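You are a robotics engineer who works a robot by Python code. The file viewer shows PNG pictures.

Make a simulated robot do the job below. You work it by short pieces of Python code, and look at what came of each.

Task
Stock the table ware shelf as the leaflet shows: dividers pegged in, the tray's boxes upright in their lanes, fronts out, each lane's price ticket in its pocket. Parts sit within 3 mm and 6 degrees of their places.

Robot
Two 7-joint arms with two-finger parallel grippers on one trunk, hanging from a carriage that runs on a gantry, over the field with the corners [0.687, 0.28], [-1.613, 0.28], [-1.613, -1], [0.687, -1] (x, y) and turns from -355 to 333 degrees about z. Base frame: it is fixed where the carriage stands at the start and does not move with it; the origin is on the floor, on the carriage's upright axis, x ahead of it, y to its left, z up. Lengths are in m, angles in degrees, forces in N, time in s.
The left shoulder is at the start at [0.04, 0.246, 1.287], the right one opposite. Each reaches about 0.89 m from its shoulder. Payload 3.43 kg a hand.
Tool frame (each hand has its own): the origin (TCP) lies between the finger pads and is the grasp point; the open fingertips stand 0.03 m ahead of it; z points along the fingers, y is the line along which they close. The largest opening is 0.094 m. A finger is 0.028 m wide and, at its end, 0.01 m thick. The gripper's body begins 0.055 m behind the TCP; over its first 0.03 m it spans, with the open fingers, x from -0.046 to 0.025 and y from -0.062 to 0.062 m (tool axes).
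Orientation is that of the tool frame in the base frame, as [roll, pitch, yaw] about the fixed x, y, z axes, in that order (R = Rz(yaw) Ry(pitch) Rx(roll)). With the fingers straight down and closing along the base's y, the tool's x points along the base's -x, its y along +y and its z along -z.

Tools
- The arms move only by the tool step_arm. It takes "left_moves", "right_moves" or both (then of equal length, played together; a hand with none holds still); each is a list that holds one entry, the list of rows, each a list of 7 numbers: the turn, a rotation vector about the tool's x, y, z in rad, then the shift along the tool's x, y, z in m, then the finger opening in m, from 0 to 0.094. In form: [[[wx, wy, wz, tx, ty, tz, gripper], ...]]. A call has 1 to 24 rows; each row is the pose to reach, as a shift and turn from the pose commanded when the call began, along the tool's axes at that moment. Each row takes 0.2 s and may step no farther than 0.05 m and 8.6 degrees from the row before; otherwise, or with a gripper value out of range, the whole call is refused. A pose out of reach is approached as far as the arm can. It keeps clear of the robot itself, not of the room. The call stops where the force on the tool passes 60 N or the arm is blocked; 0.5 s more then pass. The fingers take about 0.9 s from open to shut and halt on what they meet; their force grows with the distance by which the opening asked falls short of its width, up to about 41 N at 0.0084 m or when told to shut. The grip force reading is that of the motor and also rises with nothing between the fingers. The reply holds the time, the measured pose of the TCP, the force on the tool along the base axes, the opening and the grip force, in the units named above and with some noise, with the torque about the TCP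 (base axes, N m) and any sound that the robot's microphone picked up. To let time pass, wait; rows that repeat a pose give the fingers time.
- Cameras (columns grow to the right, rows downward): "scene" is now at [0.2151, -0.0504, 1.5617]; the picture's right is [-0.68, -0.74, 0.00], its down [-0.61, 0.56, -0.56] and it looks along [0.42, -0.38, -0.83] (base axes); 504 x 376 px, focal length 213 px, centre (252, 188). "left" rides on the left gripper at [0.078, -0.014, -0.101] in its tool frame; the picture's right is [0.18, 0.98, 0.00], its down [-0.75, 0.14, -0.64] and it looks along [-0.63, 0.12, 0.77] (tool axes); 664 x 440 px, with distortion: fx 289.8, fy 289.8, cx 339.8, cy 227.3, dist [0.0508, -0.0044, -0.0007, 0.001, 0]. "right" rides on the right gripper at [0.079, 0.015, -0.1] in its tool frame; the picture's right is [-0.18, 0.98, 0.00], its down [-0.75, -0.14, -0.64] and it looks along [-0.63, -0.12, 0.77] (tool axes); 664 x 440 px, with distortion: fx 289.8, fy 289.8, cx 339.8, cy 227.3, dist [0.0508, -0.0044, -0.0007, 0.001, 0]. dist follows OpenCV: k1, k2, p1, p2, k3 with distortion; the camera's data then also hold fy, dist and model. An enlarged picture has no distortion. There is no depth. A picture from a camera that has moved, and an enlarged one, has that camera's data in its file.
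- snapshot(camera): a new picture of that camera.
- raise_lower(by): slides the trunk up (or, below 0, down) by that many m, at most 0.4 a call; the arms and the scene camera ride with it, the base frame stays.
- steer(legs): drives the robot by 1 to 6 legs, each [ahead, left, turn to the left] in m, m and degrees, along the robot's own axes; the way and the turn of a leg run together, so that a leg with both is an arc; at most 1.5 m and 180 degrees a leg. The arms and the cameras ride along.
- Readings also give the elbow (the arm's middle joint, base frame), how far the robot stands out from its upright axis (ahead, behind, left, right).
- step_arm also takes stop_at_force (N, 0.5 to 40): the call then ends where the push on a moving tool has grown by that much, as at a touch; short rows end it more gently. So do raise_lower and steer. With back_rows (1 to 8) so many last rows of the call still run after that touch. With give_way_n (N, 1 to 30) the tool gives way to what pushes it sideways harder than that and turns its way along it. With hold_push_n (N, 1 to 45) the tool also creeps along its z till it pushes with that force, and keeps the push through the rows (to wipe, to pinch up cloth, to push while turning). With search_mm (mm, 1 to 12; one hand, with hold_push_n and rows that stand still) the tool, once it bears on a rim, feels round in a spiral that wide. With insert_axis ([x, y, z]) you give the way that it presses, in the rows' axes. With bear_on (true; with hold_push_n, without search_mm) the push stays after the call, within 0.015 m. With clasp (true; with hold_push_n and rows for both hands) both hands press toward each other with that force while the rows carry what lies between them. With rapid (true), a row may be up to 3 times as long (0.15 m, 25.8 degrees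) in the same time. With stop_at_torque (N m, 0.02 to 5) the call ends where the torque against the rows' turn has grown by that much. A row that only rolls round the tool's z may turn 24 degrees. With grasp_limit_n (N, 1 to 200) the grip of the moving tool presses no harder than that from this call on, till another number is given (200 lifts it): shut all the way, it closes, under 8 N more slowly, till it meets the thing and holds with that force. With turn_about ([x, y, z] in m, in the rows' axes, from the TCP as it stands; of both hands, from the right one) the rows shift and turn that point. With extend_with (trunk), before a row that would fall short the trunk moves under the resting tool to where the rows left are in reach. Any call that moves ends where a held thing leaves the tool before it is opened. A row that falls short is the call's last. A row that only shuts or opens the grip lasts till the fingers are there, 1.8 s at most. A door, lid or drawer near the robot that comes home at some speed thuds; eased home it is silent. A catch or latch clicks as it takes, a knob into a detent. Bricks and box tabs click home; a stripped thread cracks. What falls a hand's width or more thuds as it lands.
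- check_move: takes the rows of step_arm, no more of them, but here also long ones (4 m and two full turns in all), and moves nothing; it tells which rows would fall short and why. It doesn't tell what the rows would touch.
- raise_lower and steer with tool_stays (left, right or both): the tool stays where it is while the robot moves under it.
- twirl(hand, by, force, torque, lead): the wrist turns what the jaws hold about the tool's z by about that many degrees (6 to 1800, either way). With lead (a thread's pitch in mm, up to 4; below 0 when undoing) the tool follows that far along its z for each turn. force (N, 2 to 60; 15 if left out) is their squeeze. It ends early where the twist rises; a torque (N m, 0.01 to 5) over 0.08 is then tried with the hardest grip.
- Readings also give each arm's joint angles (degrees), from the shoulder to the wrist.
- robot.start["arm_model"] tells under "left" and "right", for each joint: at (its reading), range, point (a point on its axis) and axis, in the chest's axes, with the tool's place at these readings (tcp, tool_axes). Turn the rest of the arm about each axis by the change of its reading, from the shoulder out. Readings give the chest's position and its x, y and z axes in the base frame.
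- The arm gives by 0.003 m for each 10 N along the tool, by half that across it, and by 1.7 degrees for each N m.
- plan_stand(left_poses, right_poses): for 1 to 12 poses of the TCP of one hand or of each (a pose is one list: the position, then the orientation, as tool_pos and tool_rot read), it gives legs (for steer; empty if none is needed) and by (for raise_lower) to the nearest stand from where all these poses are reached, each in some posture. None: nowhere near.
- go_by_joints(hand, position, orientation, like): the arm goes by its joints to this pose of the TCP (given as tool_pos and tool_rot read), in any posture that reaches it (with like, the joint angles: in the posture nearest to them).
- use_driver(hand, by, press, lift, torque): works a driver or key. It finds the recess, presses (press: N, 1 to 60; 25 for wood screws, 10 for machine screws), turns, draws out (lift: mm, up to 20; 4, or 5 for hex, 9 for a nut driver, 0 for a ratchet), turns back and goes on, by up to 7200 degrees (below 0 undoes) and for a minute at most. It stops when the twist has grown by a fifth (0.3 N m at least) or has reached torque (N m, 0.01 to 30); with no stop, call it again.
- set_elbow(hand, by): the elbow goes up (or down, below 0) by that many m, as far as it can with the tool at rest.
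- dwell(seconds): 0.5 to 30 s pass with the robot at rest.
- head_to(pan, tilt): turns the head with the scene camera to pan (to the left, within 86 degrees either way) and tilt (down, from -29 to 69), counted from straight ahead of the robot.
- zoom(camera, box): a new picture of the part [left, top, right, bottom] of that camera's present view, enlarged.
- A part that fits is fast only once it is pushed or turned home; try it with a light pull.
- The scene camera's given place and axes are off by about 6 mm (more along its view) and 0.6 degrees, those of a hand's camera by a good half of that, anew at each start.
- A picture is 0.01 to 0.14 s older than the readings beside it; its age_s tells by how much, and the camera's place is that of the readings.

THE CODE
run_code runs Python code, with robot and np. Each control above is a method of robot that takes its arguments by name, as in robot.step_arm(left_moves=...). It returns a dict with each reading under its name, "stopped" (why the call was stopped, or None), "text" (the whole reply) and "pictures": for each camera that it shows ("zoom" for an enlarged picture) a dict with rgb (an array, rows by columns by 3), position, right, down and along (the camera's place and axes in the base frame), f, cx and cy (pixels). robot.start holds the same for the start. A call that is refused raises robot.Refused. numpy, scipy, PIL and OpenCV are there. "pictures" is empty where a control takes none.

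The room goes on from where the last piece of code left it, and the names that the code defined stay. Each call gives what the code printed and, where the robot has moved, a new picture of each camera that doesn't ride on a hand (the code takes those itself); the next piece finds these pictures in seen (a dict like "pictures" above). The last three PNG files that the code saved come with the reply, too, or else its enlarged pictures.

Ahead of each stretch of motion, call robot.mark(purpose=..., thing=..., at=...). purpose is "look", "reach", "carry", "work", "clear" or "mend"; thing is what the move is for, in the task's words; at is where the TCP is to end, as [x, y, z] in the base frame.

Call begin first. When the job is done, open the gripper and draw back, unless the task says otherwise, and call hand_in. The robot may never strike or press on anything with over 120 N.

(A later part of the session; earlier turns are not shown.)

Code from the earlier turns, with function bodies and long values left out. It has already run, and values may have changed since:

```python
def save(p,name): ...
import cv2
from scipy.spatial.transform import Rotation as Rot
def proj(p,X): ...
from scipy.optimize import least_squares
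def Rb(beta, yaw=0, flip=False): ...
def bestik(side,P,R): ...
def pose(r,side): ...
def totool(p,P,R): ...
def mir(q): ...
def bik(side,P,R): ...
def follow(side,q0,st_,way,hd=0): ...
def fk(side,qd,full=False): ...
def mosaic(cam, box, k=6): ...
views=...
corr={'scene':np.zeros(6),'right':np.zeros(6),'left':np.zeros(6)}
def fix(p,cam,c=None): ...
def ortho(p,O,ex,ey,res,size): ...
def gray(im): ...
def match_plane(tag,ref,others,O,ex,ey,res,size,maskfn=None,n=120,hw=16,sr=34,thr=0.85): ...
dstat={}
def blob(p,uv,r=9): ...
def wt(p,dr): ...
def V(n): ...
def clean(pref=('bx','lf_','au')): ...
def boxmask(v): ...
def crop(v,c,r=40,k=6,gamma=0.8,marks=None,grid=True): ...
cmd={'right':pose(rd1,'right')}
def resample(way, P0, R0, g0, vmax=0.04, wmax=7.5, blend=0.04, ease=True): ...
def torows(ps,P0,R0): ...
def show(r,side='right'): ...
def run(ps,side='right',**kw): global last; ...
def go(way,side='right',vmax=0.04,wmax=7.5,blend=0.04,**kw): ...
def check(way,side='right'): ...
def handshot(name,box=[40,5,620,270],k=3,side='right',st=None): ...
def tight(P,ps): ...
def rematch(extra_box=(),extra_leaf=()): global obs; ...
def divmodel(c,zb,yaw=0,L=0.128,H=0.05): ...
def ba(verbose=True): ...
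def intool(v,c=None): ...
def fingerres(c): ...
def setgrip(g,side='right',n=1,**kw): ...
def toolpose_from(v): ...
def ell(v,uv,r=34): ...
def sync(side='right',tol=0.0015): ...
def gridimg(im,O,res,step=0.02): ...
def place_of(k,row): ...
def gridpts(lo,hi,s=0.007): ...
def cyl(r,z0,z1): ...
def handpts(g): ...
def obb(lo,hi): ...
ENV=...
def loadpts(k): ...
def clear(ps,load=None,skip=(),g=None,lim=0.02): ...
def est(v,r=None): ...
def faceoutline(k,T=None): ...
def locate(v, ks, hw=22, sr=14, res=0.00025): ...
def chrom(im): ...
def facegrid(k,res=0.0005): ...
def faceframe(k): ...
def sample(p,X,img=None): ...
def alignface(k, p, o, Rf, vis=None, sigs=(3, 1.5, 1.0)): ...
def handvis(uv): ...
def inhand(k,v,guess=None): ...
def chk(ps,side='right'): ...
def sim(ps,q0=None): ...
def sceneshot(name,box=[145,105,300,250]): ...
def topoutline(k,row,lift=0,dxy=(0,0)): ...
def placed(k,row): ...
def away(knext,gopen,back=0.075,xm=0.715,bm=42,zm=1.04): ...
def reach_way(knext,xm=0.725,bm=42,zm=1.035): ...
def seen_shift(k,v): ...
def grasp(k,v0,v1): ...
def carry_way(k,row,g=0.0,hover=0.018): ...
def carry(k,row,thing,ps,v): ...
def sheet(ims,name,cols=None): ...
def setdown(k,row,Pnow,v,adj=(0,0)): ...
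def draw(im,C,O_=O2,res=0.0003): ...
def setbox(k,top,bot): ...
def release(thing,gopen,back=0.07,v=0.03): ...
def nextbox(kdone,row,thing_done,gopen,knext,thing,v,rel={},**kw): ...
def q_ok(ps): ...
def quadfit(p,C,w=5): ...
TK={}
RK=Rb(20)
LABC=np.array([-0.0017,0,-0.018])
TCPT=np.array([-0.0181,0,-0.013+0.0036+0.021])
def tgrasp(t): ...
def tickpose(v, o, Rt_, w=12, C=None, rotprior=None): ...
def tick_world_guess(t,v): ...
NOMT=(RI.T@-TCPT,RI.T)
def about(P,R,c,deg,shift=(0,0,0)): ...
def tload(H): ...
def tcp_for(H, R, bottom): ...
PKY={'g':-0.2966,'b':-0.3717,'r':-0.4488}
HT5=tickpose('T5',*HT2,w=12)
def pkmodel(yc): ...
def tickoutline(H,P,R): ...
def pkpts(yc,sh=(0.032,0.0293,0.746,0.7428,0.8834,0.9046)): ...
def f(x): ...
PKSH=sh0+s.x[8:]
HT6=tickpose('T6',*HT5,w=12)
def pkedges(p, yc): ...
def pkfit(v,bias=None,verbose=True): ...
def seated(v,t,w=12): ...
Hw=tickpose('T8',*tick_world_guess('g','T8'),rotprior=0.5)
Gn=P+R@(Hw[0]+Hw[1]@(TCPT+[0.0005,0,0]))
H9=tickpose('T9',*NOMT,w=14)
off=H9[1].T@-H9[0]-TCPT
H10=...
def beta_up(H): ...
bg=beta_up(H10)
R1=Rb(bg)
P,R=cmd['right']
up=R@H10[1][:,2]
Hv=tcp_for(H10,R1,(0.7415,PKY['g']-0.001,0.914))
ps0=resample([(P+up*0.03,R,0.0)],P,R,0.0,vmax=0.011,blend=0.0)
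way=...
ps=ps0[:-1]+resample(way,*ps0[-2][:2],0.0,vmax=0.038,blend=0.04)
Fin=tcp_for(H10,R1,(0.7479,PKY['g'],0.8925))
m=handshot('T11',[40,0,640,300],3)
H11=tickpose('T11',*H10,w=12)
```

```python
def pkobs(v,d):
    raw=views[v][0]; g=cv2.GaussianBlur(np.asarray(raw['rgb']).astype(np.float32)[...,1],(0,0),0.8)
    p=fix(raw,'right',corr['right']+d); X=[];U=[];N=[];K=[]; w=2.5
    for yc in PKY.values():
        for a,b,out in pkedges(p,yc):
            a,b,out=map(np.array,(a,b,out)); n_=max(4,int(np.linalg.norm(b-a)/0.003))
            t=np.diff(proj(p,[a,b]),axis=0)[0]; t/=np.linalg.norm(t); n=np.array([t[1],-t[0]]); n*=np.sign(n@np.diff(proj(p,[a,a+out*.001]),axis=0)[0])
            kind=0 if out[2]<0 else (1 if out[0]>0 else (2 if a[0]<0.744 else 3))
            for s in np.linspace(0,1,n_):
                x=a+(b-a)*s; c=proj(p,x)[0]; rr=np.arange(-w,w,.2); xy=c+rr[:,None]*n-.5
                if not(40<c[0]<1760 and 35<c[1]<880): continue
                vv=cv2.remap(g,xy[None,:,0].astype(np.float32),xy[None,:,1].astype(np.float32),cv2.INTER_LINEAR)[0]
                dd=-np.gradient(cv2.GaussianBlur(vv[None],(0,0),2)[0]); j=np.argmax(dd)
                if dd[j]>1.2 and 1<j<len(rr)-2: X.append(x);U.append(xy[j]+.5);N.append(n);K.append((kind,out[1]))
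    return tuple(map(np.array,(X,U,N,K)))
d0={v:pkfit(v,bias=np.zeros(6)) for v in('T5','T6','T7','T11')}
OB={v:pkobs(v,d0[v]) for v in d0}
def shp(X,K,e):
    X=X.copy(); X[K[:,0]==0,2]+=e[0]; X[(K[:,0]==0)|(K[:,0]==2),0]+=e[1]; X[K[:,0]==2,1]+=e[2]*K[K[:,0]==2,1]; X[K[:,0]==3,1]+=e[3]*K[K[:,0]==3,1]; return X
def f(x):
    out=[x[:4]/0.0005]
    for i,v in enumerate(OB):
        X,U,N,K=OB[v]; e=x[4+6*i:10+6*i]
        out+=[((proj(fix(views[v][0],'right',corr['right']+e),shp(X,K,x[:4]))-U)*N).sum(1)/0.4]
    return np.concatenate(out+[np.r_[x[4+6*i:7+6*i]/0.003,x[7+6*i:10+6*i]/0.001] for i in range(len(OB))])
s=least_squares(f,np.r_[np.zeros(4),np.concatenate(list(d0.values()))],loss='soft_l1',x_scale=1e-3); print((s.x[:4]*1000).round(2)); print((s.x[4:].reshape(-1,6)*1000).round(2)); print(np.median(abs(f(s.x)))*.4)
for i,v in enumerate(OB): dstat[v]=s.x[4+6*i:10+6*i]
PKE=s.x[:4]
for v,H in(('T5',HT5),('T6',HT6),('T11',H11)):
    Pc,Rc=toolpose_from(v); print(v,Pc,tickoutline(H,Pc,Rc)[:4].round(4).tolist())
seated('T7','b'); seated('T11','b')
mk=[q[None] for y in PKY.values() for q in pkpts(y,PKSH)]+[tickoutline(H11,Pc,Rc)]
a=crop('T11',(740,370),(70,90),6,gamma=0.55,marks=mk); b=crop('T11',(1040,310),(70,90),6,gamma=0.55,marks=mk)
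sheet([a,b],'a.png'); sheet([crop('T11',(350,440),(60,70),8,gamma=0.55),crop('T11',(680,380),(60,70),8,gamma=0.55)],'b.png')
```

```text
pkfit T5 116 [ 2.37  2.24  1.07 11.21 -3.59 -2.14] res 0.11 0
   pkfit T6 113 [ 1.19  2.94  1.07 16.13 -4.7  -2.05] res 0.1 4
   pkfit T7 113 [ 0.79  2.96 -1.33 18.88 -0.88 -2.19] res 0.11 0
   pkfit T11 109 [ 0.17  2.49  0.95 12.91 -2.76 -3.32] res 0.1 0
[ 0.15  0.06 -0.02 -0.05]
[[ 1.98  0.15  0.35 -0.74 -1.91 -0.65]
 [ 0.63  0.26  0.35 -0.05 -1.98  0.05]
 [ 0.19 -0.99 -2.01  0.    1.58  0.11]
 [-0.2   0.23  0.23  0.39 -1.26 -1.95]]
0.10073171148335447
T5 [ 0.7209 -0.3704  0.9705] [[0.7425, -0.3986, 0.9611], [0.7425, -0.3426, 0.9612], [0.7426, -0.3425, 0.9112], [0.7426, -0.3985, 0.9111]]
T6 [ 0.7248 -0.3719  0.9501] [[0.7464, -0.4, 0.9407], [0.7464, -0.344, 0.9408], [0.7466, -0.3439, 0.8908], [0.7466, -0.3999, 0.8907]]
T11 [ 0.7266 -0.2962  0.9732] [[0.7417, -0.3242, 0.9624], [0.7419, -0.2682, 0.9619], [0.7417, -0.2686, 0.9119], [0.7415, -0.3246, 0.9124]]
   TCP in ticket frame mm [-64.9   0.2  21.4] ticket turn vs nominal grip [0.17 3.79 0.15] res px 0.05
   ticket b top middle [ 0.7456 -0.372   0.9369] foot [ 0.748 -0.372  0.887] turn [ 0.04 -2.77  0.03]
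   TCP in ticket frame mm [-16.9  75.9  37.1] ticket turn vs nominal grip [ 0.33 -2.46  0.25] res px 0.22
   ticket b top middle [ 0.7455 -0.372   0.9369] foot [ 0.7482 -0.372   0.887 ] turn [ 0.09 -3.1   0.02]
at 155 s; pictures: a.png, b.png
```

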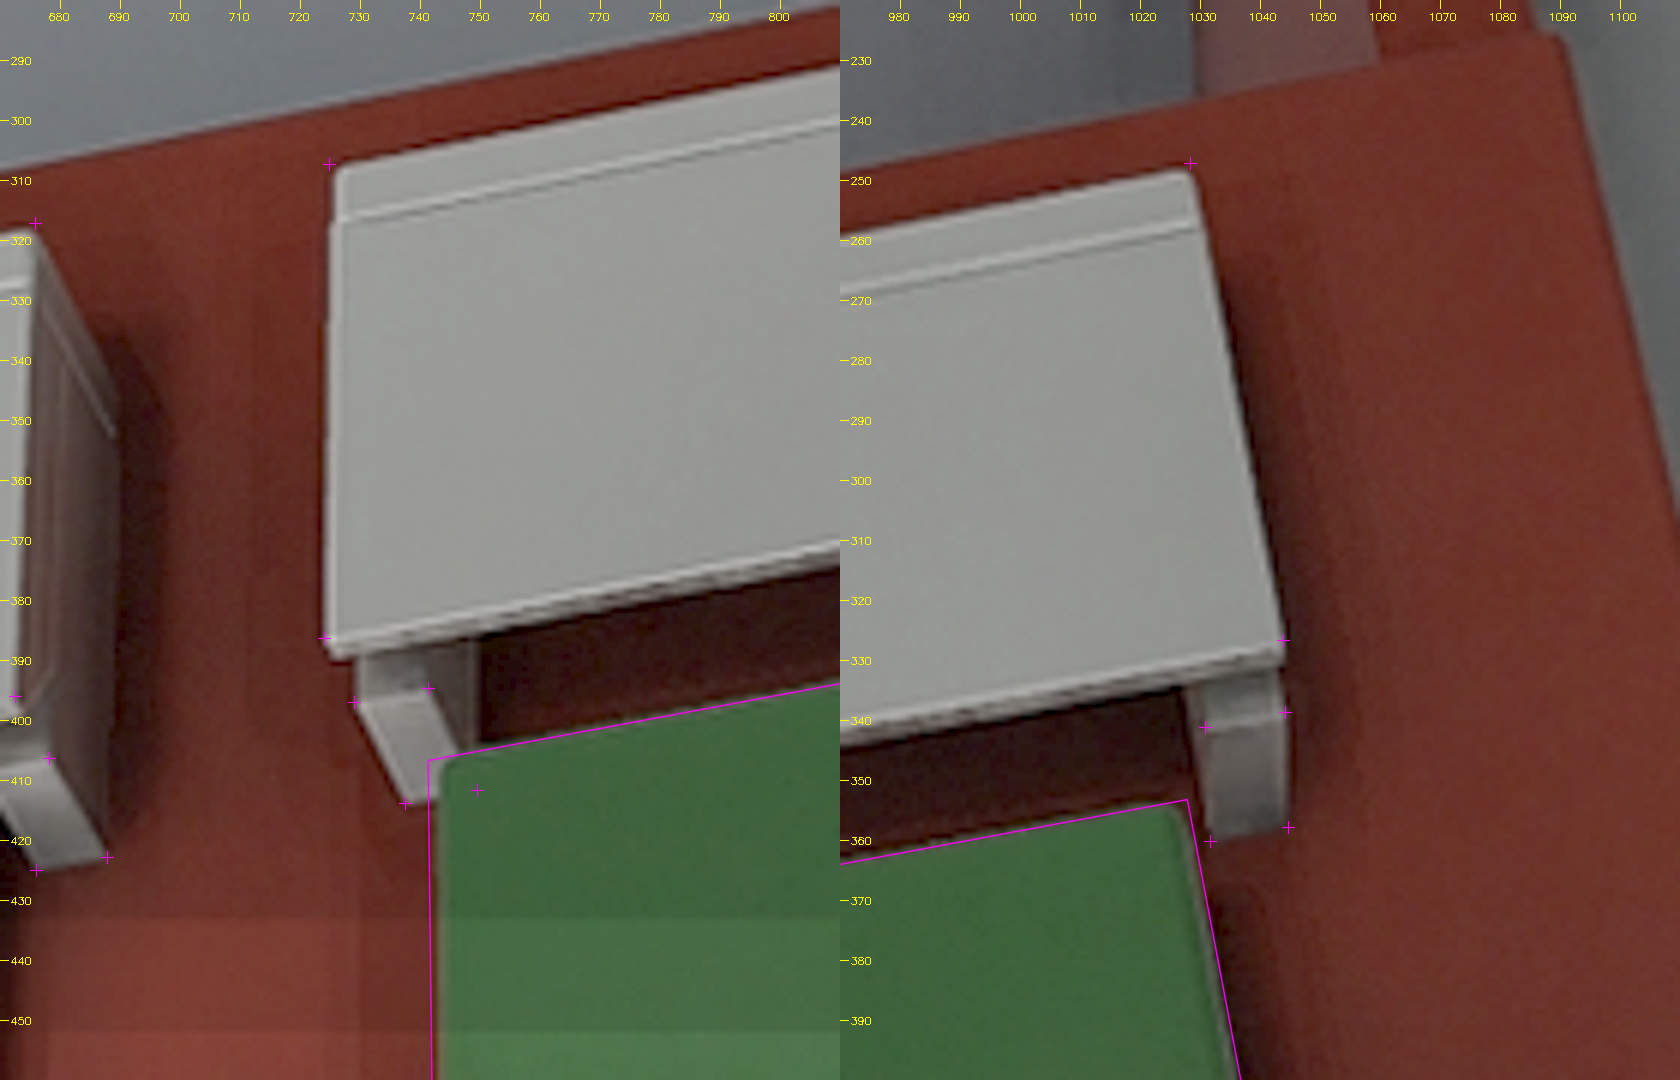

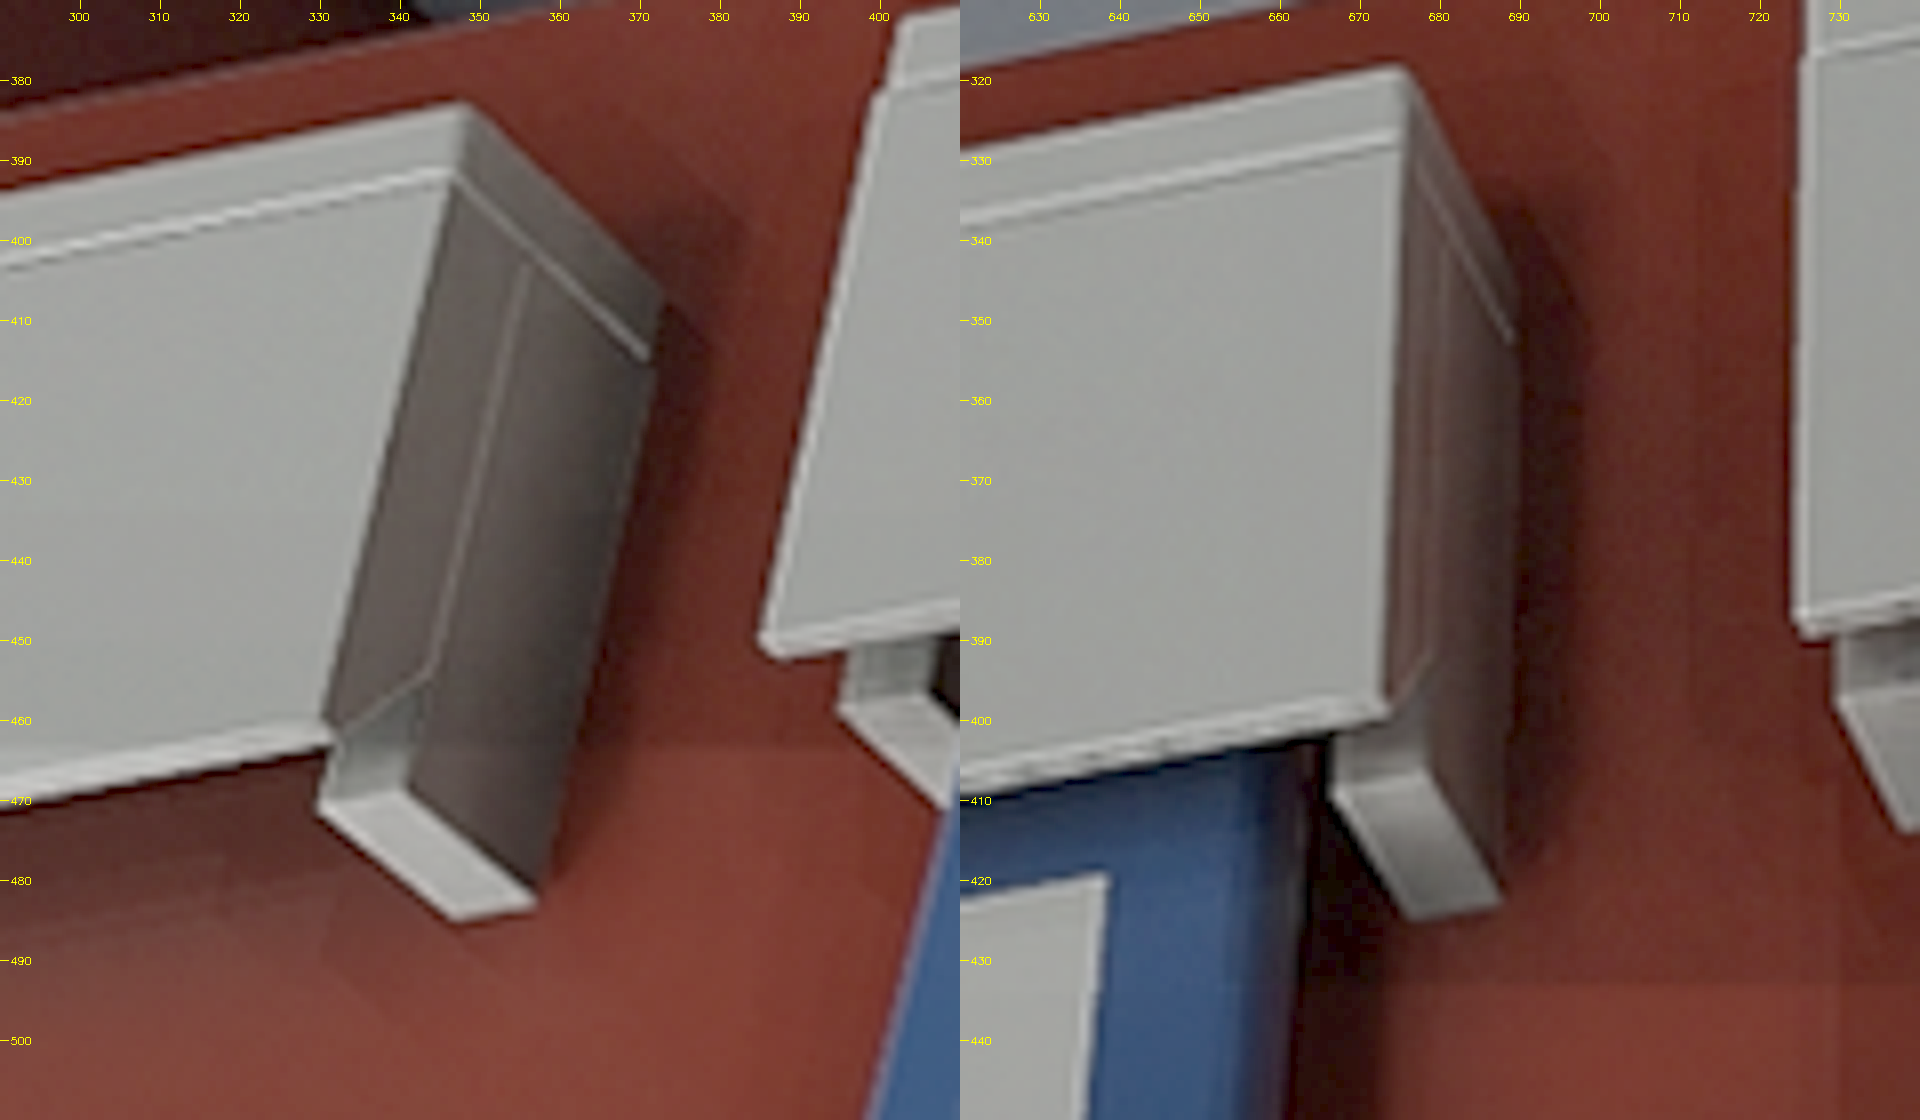

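```python
def pkfit2(v):
    d=pkfit(v,bias=np.zeros(6),verbose=False); X,U,N,K=pkobs(v,d); X=shp(X,K,PKE)
    f=lambda e:np.r_[((proj(fix(views[v][0],'right',corr['right']+e),X)-U)*N).sum(1)/0.4,e[:3]/0.003,(e[3:]-[0,-0.001,-0.0006])/0.0006]
    s=least_squares(f,np.r_[d[:3],0,0,0],loss='soft_l1',x_scale=1e-3); dstat[v]=s.x; res=f(s.x)[:-6]*.4
    print('   pkfit',v,len(X),(s.x*1000).round(2),'res',np.median(abs(res)).round(2),(abs(res)>1).sum())
P,R=cmd['right']; A=P+[0.0047,0,-0.001]
ps=[(P+[0.003,0,0],R,0.0),(A,R,0.0)]+[(A+[0,0,-z],R,0.0) for z in (0.003,0.007,0.012,0.016,0.019)]
if chk(ps):
    r=run(ps,stop_at_force=2.5)
    m=handshot('T12',[40,0,640,300],3)
    H12=tickpose('T12',*H11,w=12); pkfit2('T12')
    Pc,Rc=toolpose_from('T12'); print(Pc,tickoutline(H12,Pc,Rc)[:4].round(4).tolist())
    save(m,'a.png')
```

```text
7 every row is in reach
t 156.6 stop None P [ 0.7314 -0.2978  0.9539] beta 26.5 yaw -0.0 roll -0.1 F [-0.7, -0.5, -1.6] T [0.0, -0.01, 0.02] gap 0.0554 8.2 q [ 56  32 -70  87 -69 -50 137] el [ 0.5  -0.57  1.21]
    ["right joints allow a turn about the tool's z of: [210.0, -350.0]"]
   TCP in ticket frame mm [-16.8  -0.1  11. ] ticket turn vs nominal grip [-0.24  0.92 -0.05] res px 0.04
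   pkfit T12 109 [ 0.76 -0.47  0.13  0.48  0.2   2.84] res 0.11 0
[ 0.7309 -0.2961  0.9538] [[0.746, -0.3241, 0.9429], [0.7463, -0.2681, 0.9425], [0.7461, -0.2685, 0.8925], [0.7459, -0.3245, 0.8929]]
at 157 s; pictures: scene, a.png
```

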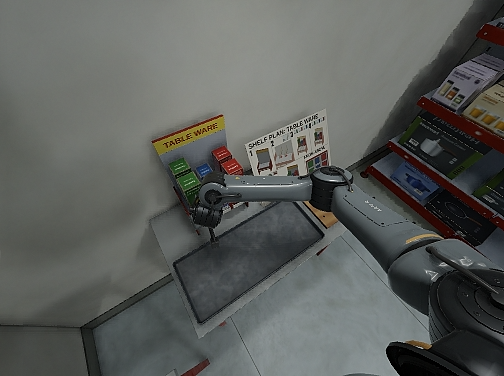

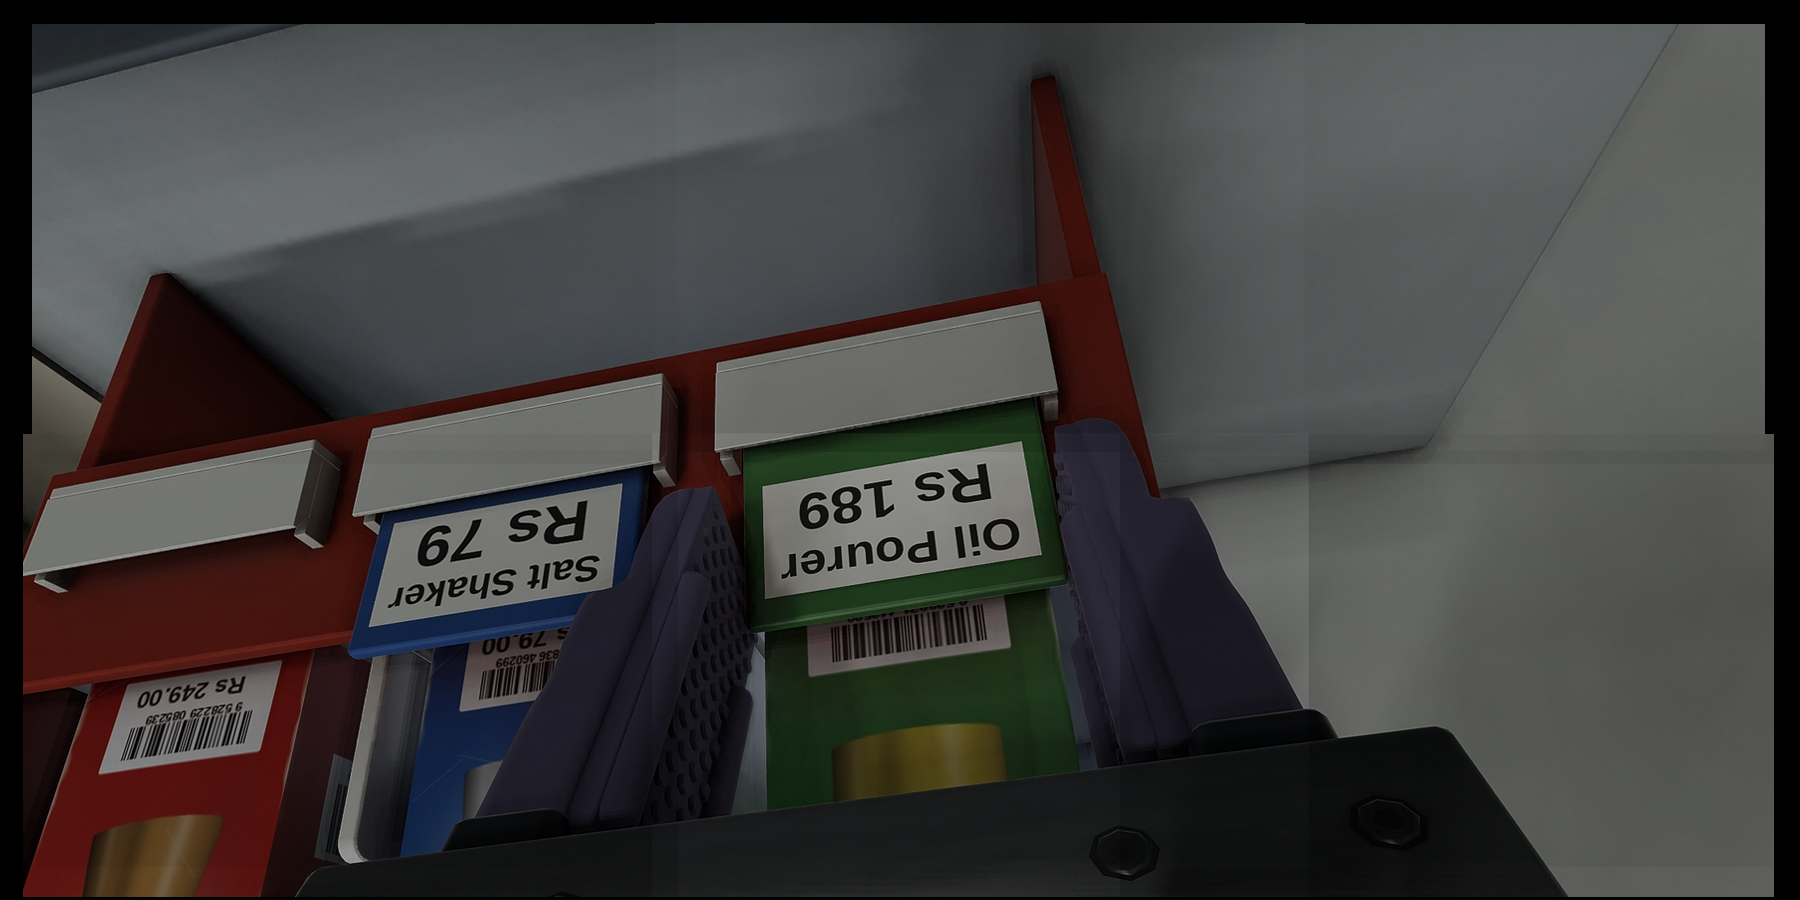

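```python
P,R=cmd['right']; E=P+[-0.045,-0.003,0.016]
robot.mark(purpose='clear',thing='green price ticket',at=list(map(float,E)))
ps=[(P,R,0.060)]+resample([(P+[-0.012,0,0.011],R,0.060),(E,R,0.060)],P,R,0.060,vmax=0.017,blend=0.012)
if chk(ps):
    r=run(ps)
    m=handshot('T13',[40,0,640,300],3); save(m,'a.png')
    pkfit2('T13'); seated('T13','g')
```

```text
5 every row is in reach
t 158.5 stop None P [ 0.686  -0.299   0.9685] beta 26.5 yaw -0.2 roll -0.2 F [-0.8, -0.3, 0.7] T [-0.01, 0.01, -0.01] gap 0.0605 0.0 q [ 54  34 -69  98 -78 -53 149] el [ 0.49 -0.58  1.21]
    ["right joints allow a turn about the tool's z of: [30.0, -350.0]"]
   pkfit T13 115 [-0.22 -0.03  0.29 -0.03 -1.63  0.25] res 0.13 1
   TCP in ticket frame mm [-62.1  -1.4  32.2] ticket turn vs nominal grip [0.27 1.56 0.32] res px 0.06
   ticket g top middle [ 0.7482 -0.2979  0.9369] foot [ 0.7476 -0.2978  0.8869] turn [0.12 0.79 0.1 ]
at 158 s; pictures: scene, a.png
```

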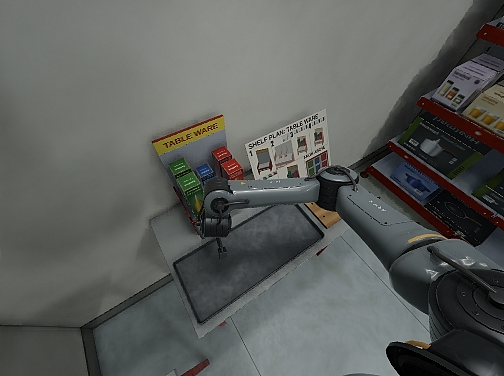

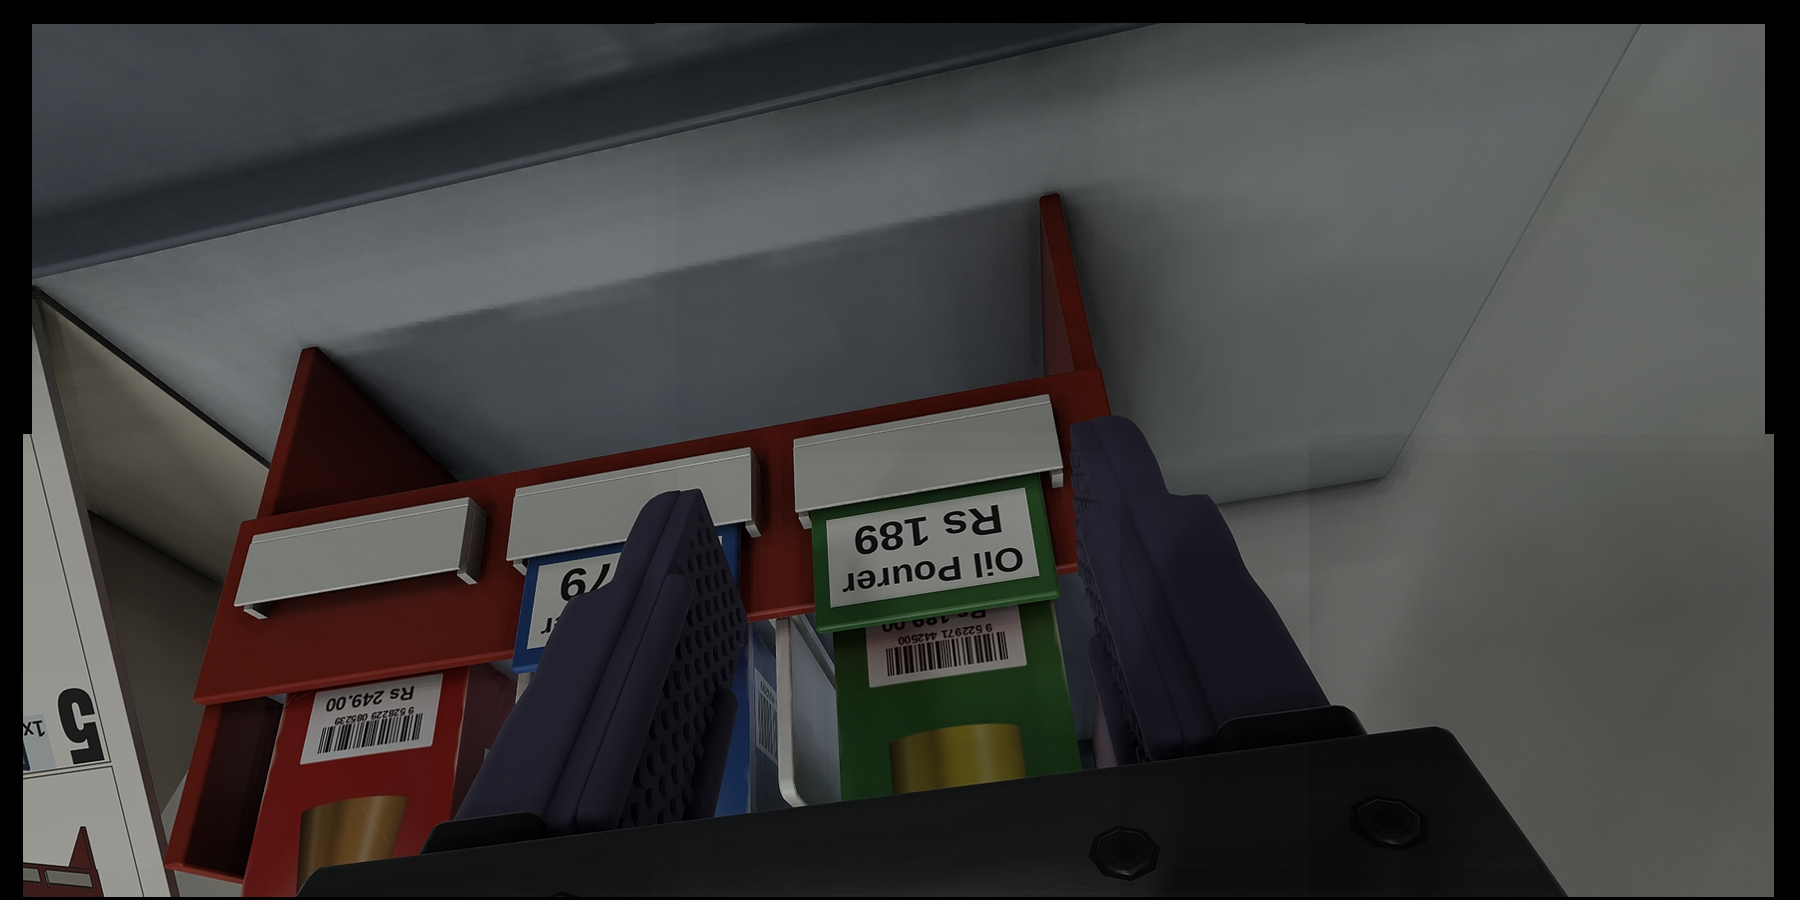

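```python
ENV['tg']=(np.array([0.748,-0.2978,0.912]),np.eye(3),np.array([0.0015,0.028,0.025]))
ENV['tb']=(np.array([0.7468,-0.372,0.912]),np.eye(3),np.array([0.003,0.028,0.025]))
G=tgrasp('r'); Hg=G+[-0.008,0,0.04]; P,R=cmd['right']
way=[(P+[-0.015,-0.06,0.002],R,0.066),(Hg+[0.012,0.06,0.018],RK,0.072),(Hg,RK,0.072)]
ps=resample(way,P,R,0.060,vmax=0.042,blend=0.05); chk(ps); clear(ps)
chk(ps+[(G,RK,0.066)])
```

```text
16 every row is in reach
   clear 16 {}
    17 every row is in reach
at 158 s; pictures: scene
```

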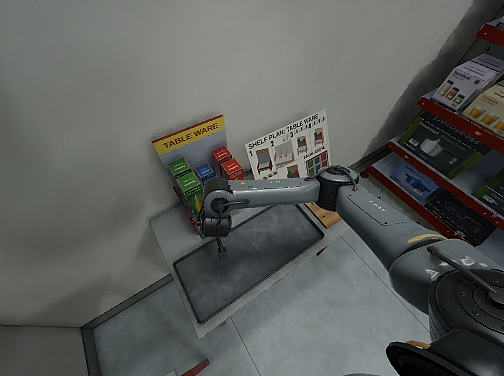

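```python
robot.mark(purpose='reach',thing='red price ticket',at=list(map(float,G)))
r=run(ps)
m=handshot('T14',[40,0,640,300],3); save(m,'a.png')
Pc,Rc=toolpose_from('T14')
Hw=tickpose('T14',*tick_world_guess('r','T14'),rotprior=0.5)
print('top middle',Rc@Hw[0]+Pc,'label',Rc@(Hw[0]+Hw[1]@LABC)+Pc,TK['r'],Rot.from_matrix(Rc@Hw[1]).as_rotvec(degrees=True),'tool',Pc,'cmd',cmd['right'][0])
sheet([crop('T14',TK['r'],(200,130),3,gamma=0.6,marks=[tickoutline(Hw,Pc,Rc)])],'b.png')
```

```text
t 162.0 stop None P [ 0.4908 -0.8823  0.9079] beta 20.2 yaw -0.0 roll -0.0 F [0.6, 0.6, 0.4] T [0.02, -0.02, 0.0] gap 0.0716 0.1 q [ 24 101 -89  88  -6   9  98] el [ 0.27 -0.8   1.4 ]
    ["right joints allow a turn about the tool's z of: [80.0, -280.0]"]
   TCP in ticket frame mm [-30.1   1.7  51.4] ticket turn vs nominal grip [ 0.01  0.02 -0.04] res px 0.2
top middle [ 0.5151 -0.8838  0.8545] label [ 0.5116 -0.8838  0.8367] [ 0.512  -0.8823  0.8384] [-0.0186  5.7497 -0.1551] tool [ 0.4903 -0.882   0.9087] cmd [ 0.4906 -0.8823  0.9095]
at 162 s; pictures: scene, a.png, b.png
```

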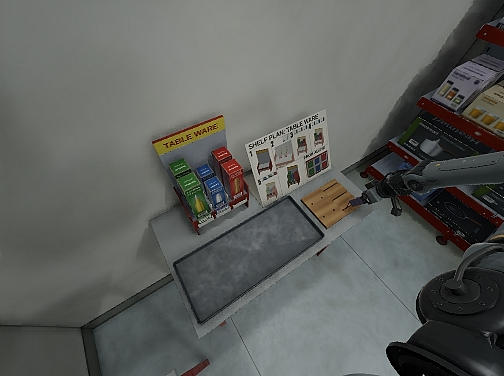

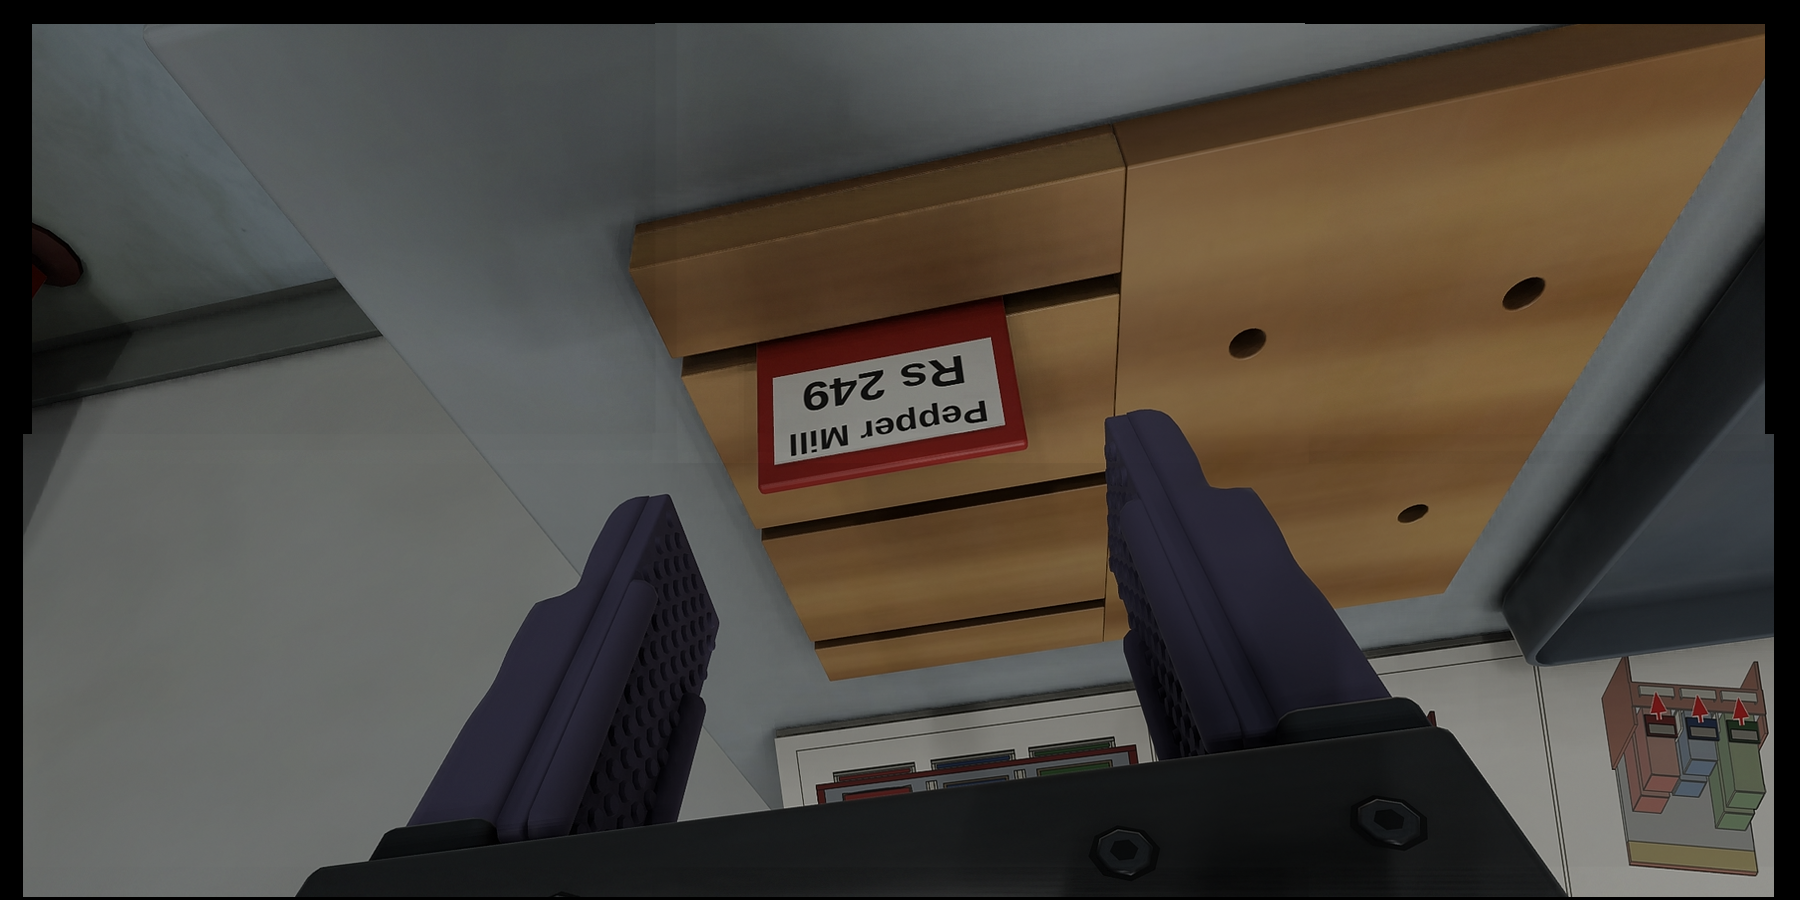

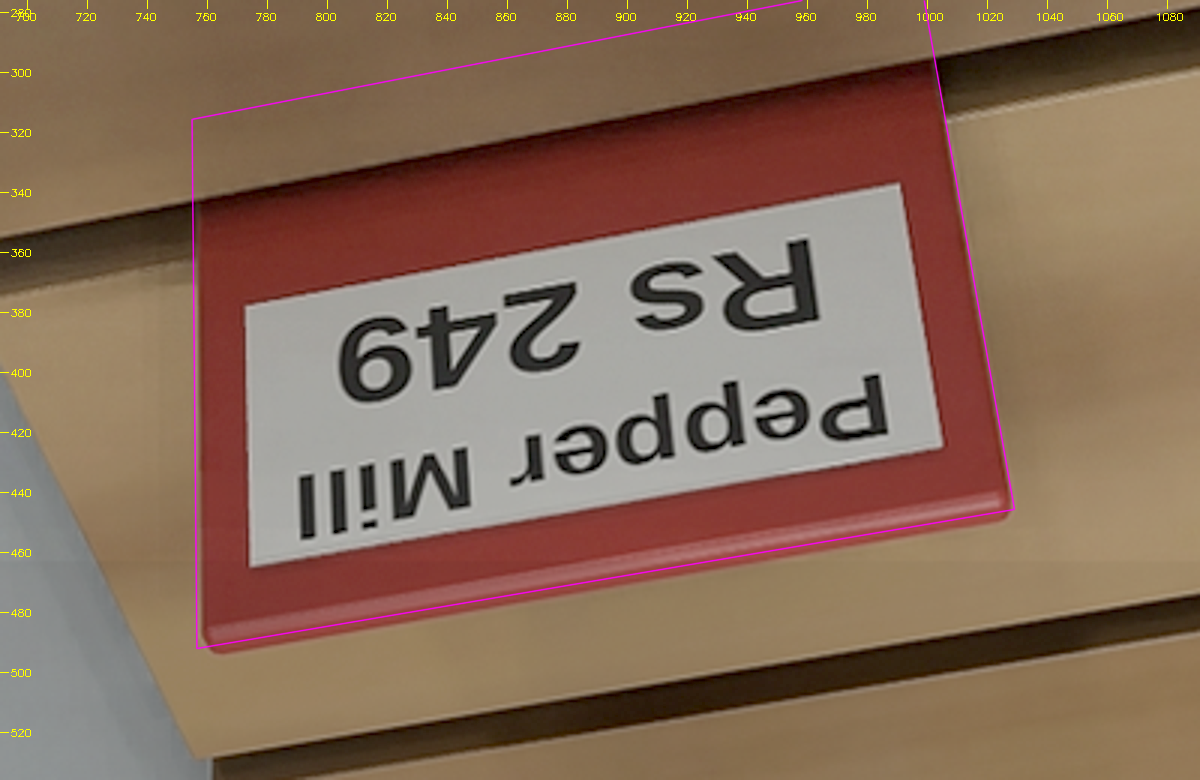

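```python
P,R=cmd['right']
Gn=P+R@(Hw[0]+Hw[1]@(TCPT+[0.0,0,0])); print(Gn)
ps=resample([(Gn+[-0.002,0,0.012],R,0.068),(Gn,R,0.066)],P,R,0.072,vmax=0.014,blend=0.01)
if chk(ps):
    r=run(ps)
    m=handshot('T15',[40,0,640,300],3); H15=tickpose('T15',*NOMT,w=14)
    off=H15[1].T@-H15[0]-TCPT
    if abs(off[1])<0.002 and abs(off[0])<0.0022 and abs(off[2])<0.0025:
        r=setgrip(0.0,grasp_limit_n=12)
        m=handshot('T16',[40,0,640,300],3); H16=tickpose('T16',*NOMT,w=14)
    save(m,'a.png')
```

```text
[ 0.4986 -0.884   0.8686]
    4 every row is in reach
t 163.4 stop None P [ 0.4991 -0.8828  0.8687] beta 20.0 yaw -0.0 roll 0.0 F [-0.9, 0.3, -0.2] T [-0.02, 0.02, 0.01] gap 0.0673 0.1 q [ 23  94 -90  81  -4  10  99] el [ 0.28 -0.8   1.37]
    ["right joints allow a turn about the tool's z of: [70.0, -270.0]"]
   TCP in ticket frame mm [-17.9   0.3  11.7] ticket turn vs nominal grip [-0.01  0.13  0.15] res px 0.15
t 164.6 stop None P [ 0.4991 -0.8828  0.8685] beta 20.0 yaw -0.0 roll 0.0 F [-0.7, -0.4, -0.1] T [0.02, -0.05, -0.05] gap 0.0556 10.9 q [ 23  94 -90  81  -4  10  99] el [ 0.28 -0.8   1.37]
    ["right joints allow a turn about the tool's z of: [70.0, -270.0]"]
   TCP in ticket frame mm [-18.1   0.   11.2] ticket turn vs nominal grip [0.09 0.52 0.09] res px 0.09
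at 165 s; pictures: scene, a.png
```

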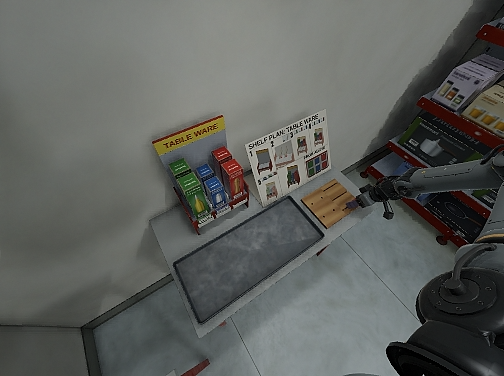

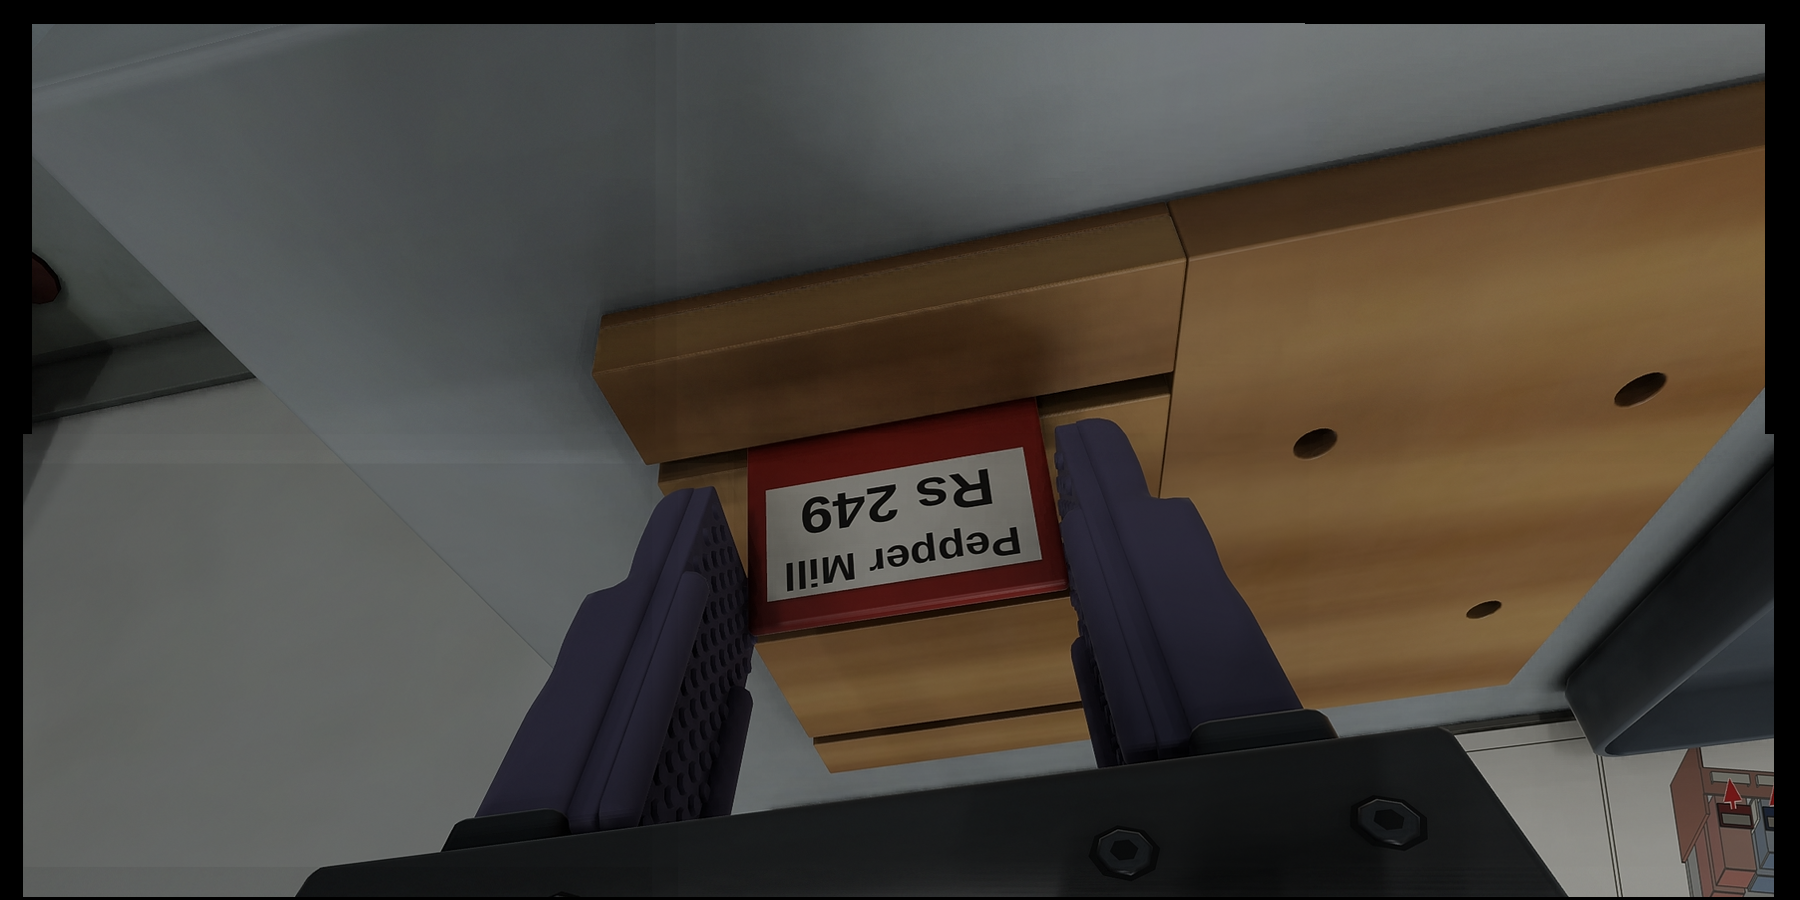

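```python
br=beta_up(H16); R1=Rb(br); print(br)
P,R=cmd['right']; up=R@H16[1][:,2]
Hv=tcp_for(H16,R1,(0.7415,PKY['r']-0.0008,0.914)); print(Hv)
ENV.pop('tr',None)
ps0=resample([(P+up*0.03,R,0.0)],P,R,0.0,vmax=0.011,blend=0.0)
way=[(P+[0.02,0.03,0.08],Rb(22),0.0),(np.array([0.655,-0.51,0.985]),R1,0.0),(Hv+[-0.028,-0.006,0.006],R1,0.0),(Hv,R1,0.0)]
ps=ps0[:-1]+resample(way,*ps0[-2][:2],0.0,vmax=0.036,blend=0.035)
print(np.array([p[0] for p in ps]).round(3))
chk(ps); clear(ps,tload(H16),g=0.056)
Fin=tcp_for(H16,R1,(0.7478,PKY['r'],0.892)); print(Fin); clear([(Fin,R1,0.060)],None,lim=0.012)
chk(ps+[(Fin,R1,0.)])
```

```text
26.220437045699878
[ 0.7234 -0.4496  0.9752]
[[ 0.5   -0.884  0.879]
 [ 0.501 -0.884  0.889]
 [ 0.506 -0.876  0.905]
 [ 0.515 -0.86   0.936]
 [ 0.526 -0.835  0.951]
 [ 0.539 -0.802  0.954]
 [ 0.553 -0.768  0.958]
 [ 0.566 -0.735  0.961]
 [ 0.579 -0.702  0.965]
 [ 0.592 -0.669  0.968]
 [ 0.605 -0.636  0.972]
 [ 0.618 -0.603  0.975]
 [ 0.631 -0.57   0.979]
 [ 0.644 -0.537  0.982]
 [ 0.66  -0.505  0.984]
 [ 0.681 -0.476  0.983]
 [ 0.706 -0.454  0.979]
 [ 0.723 -0.45   0.975]]
    18 every row is in reach
   clear 18 {('load', 'table'): (0.0121, 0), ('load', 'rack'): (-0.0004, 0), ('hand', 'wallR'): (0.0059, 17), ('hand', 'div2'): (0.0105, 17), ('hand', 'r2'): (0.0111, 17), ('hand', 'b2'): (0.0198, 17), ('hand', 'tb'): (0.0177, 17), ('load', 'deck'): (0.008, 17), ('load', 'lip'): (0.008, 17), ('load', 'pockets'): (0.009, 17), ('load', 'wallR'): (0.0165, 17), ('load', 'r2'): (0.0173, 17)}
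[ 0.7297 -0.4488  0.9532]
   clear 1 {('hand', 'deck'): (0.0094, 0), ('hand', 'lip'): (0.0018, 0), ('hand', 'wallR'): (0.0002, 0), ('hand', 'div2'): (0.0036, 0), ('hand', 'r2'): (0.0056, 0), ('hand', 'tb'): (0.0088, 0)}
    19 every row is in reach
at 165 s; pictures: scene
```

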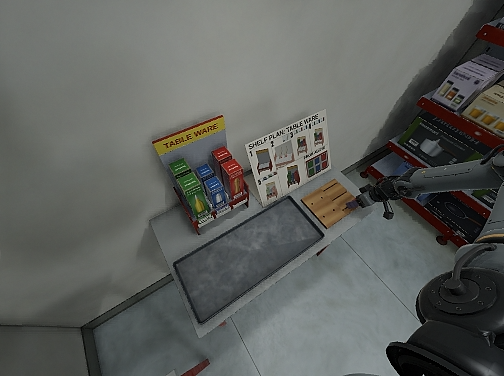

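```python
robot.mark(purpose='carry',thing='red price ticket',at=list(map(float,Fin)))
r=run(ps)
m=handshot('T17',[40,0,640,300],3); save(m,'a.png')
H17=tickpose('T17',*H16,w=12); pkfit2('T17')
Pc,Rc=toolpose_from('T17'); print(Pc,tickoutline(H17,Pc,Rc)[:4].round(4).tolist())
mk=[q[None] for y in PKY.values() for q in pkpts(y,PKSH)]+[tickoutline(H17,Pc,Rc)]
sheet([crop('T17',(740,370),(70,90),6,gamma=0.55,marks=mk),crop('T17',(1040,310),(70,90),6,gamma=0.55,marks=mk)],'b.png')
seated('T17','b')
```

```text
t 168.7 stop None P [ 0.7269 -0.4481  0.9743] beta 26.0 yaw -0.3 roll -0.4 F [-1.1, 0.3, -0.5] T [-0.01, -0.01, -0.02] gap 0.0554 10.8 q [ 50  54 -63  99 -65 -41 127] el [ 0.44 -0.69  1.24]
    ["right joints allow a turn about the tool's z of: [50.0, -320.0]"]
   TCP in ticket frame mm [-18.    0.   11.2] ticket turn vs nominal grip [0.08 0.53 0.07] res px 0.1
   pkfit T17 96 [ 0.22 -0.19 -1.31  0.13 -0.62 -0.69] res 0.1 1
[ 0.7254 -0.4481  0.9742] [[0.7418, -0.4762, 0.963], [0.742, -0.4202, 0.9628], [0.7418, -0.4204, 0.9128], [0.7415, -0.4764, 0.913]]
   TCP in ticket frame mm [-18.  -76.3  38.1] ticket turn vs nominal grip [ 0.2  -2.79  0.27] res px 0.05
   ticket b top middle [ 0.7455 -0.3719  0.9369] foot [ 0.7481 -0.372   0.887 ] turn [-0.11 -3.02 -0.08]
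at 169 s; pictures: scene, a.png, b.png
```

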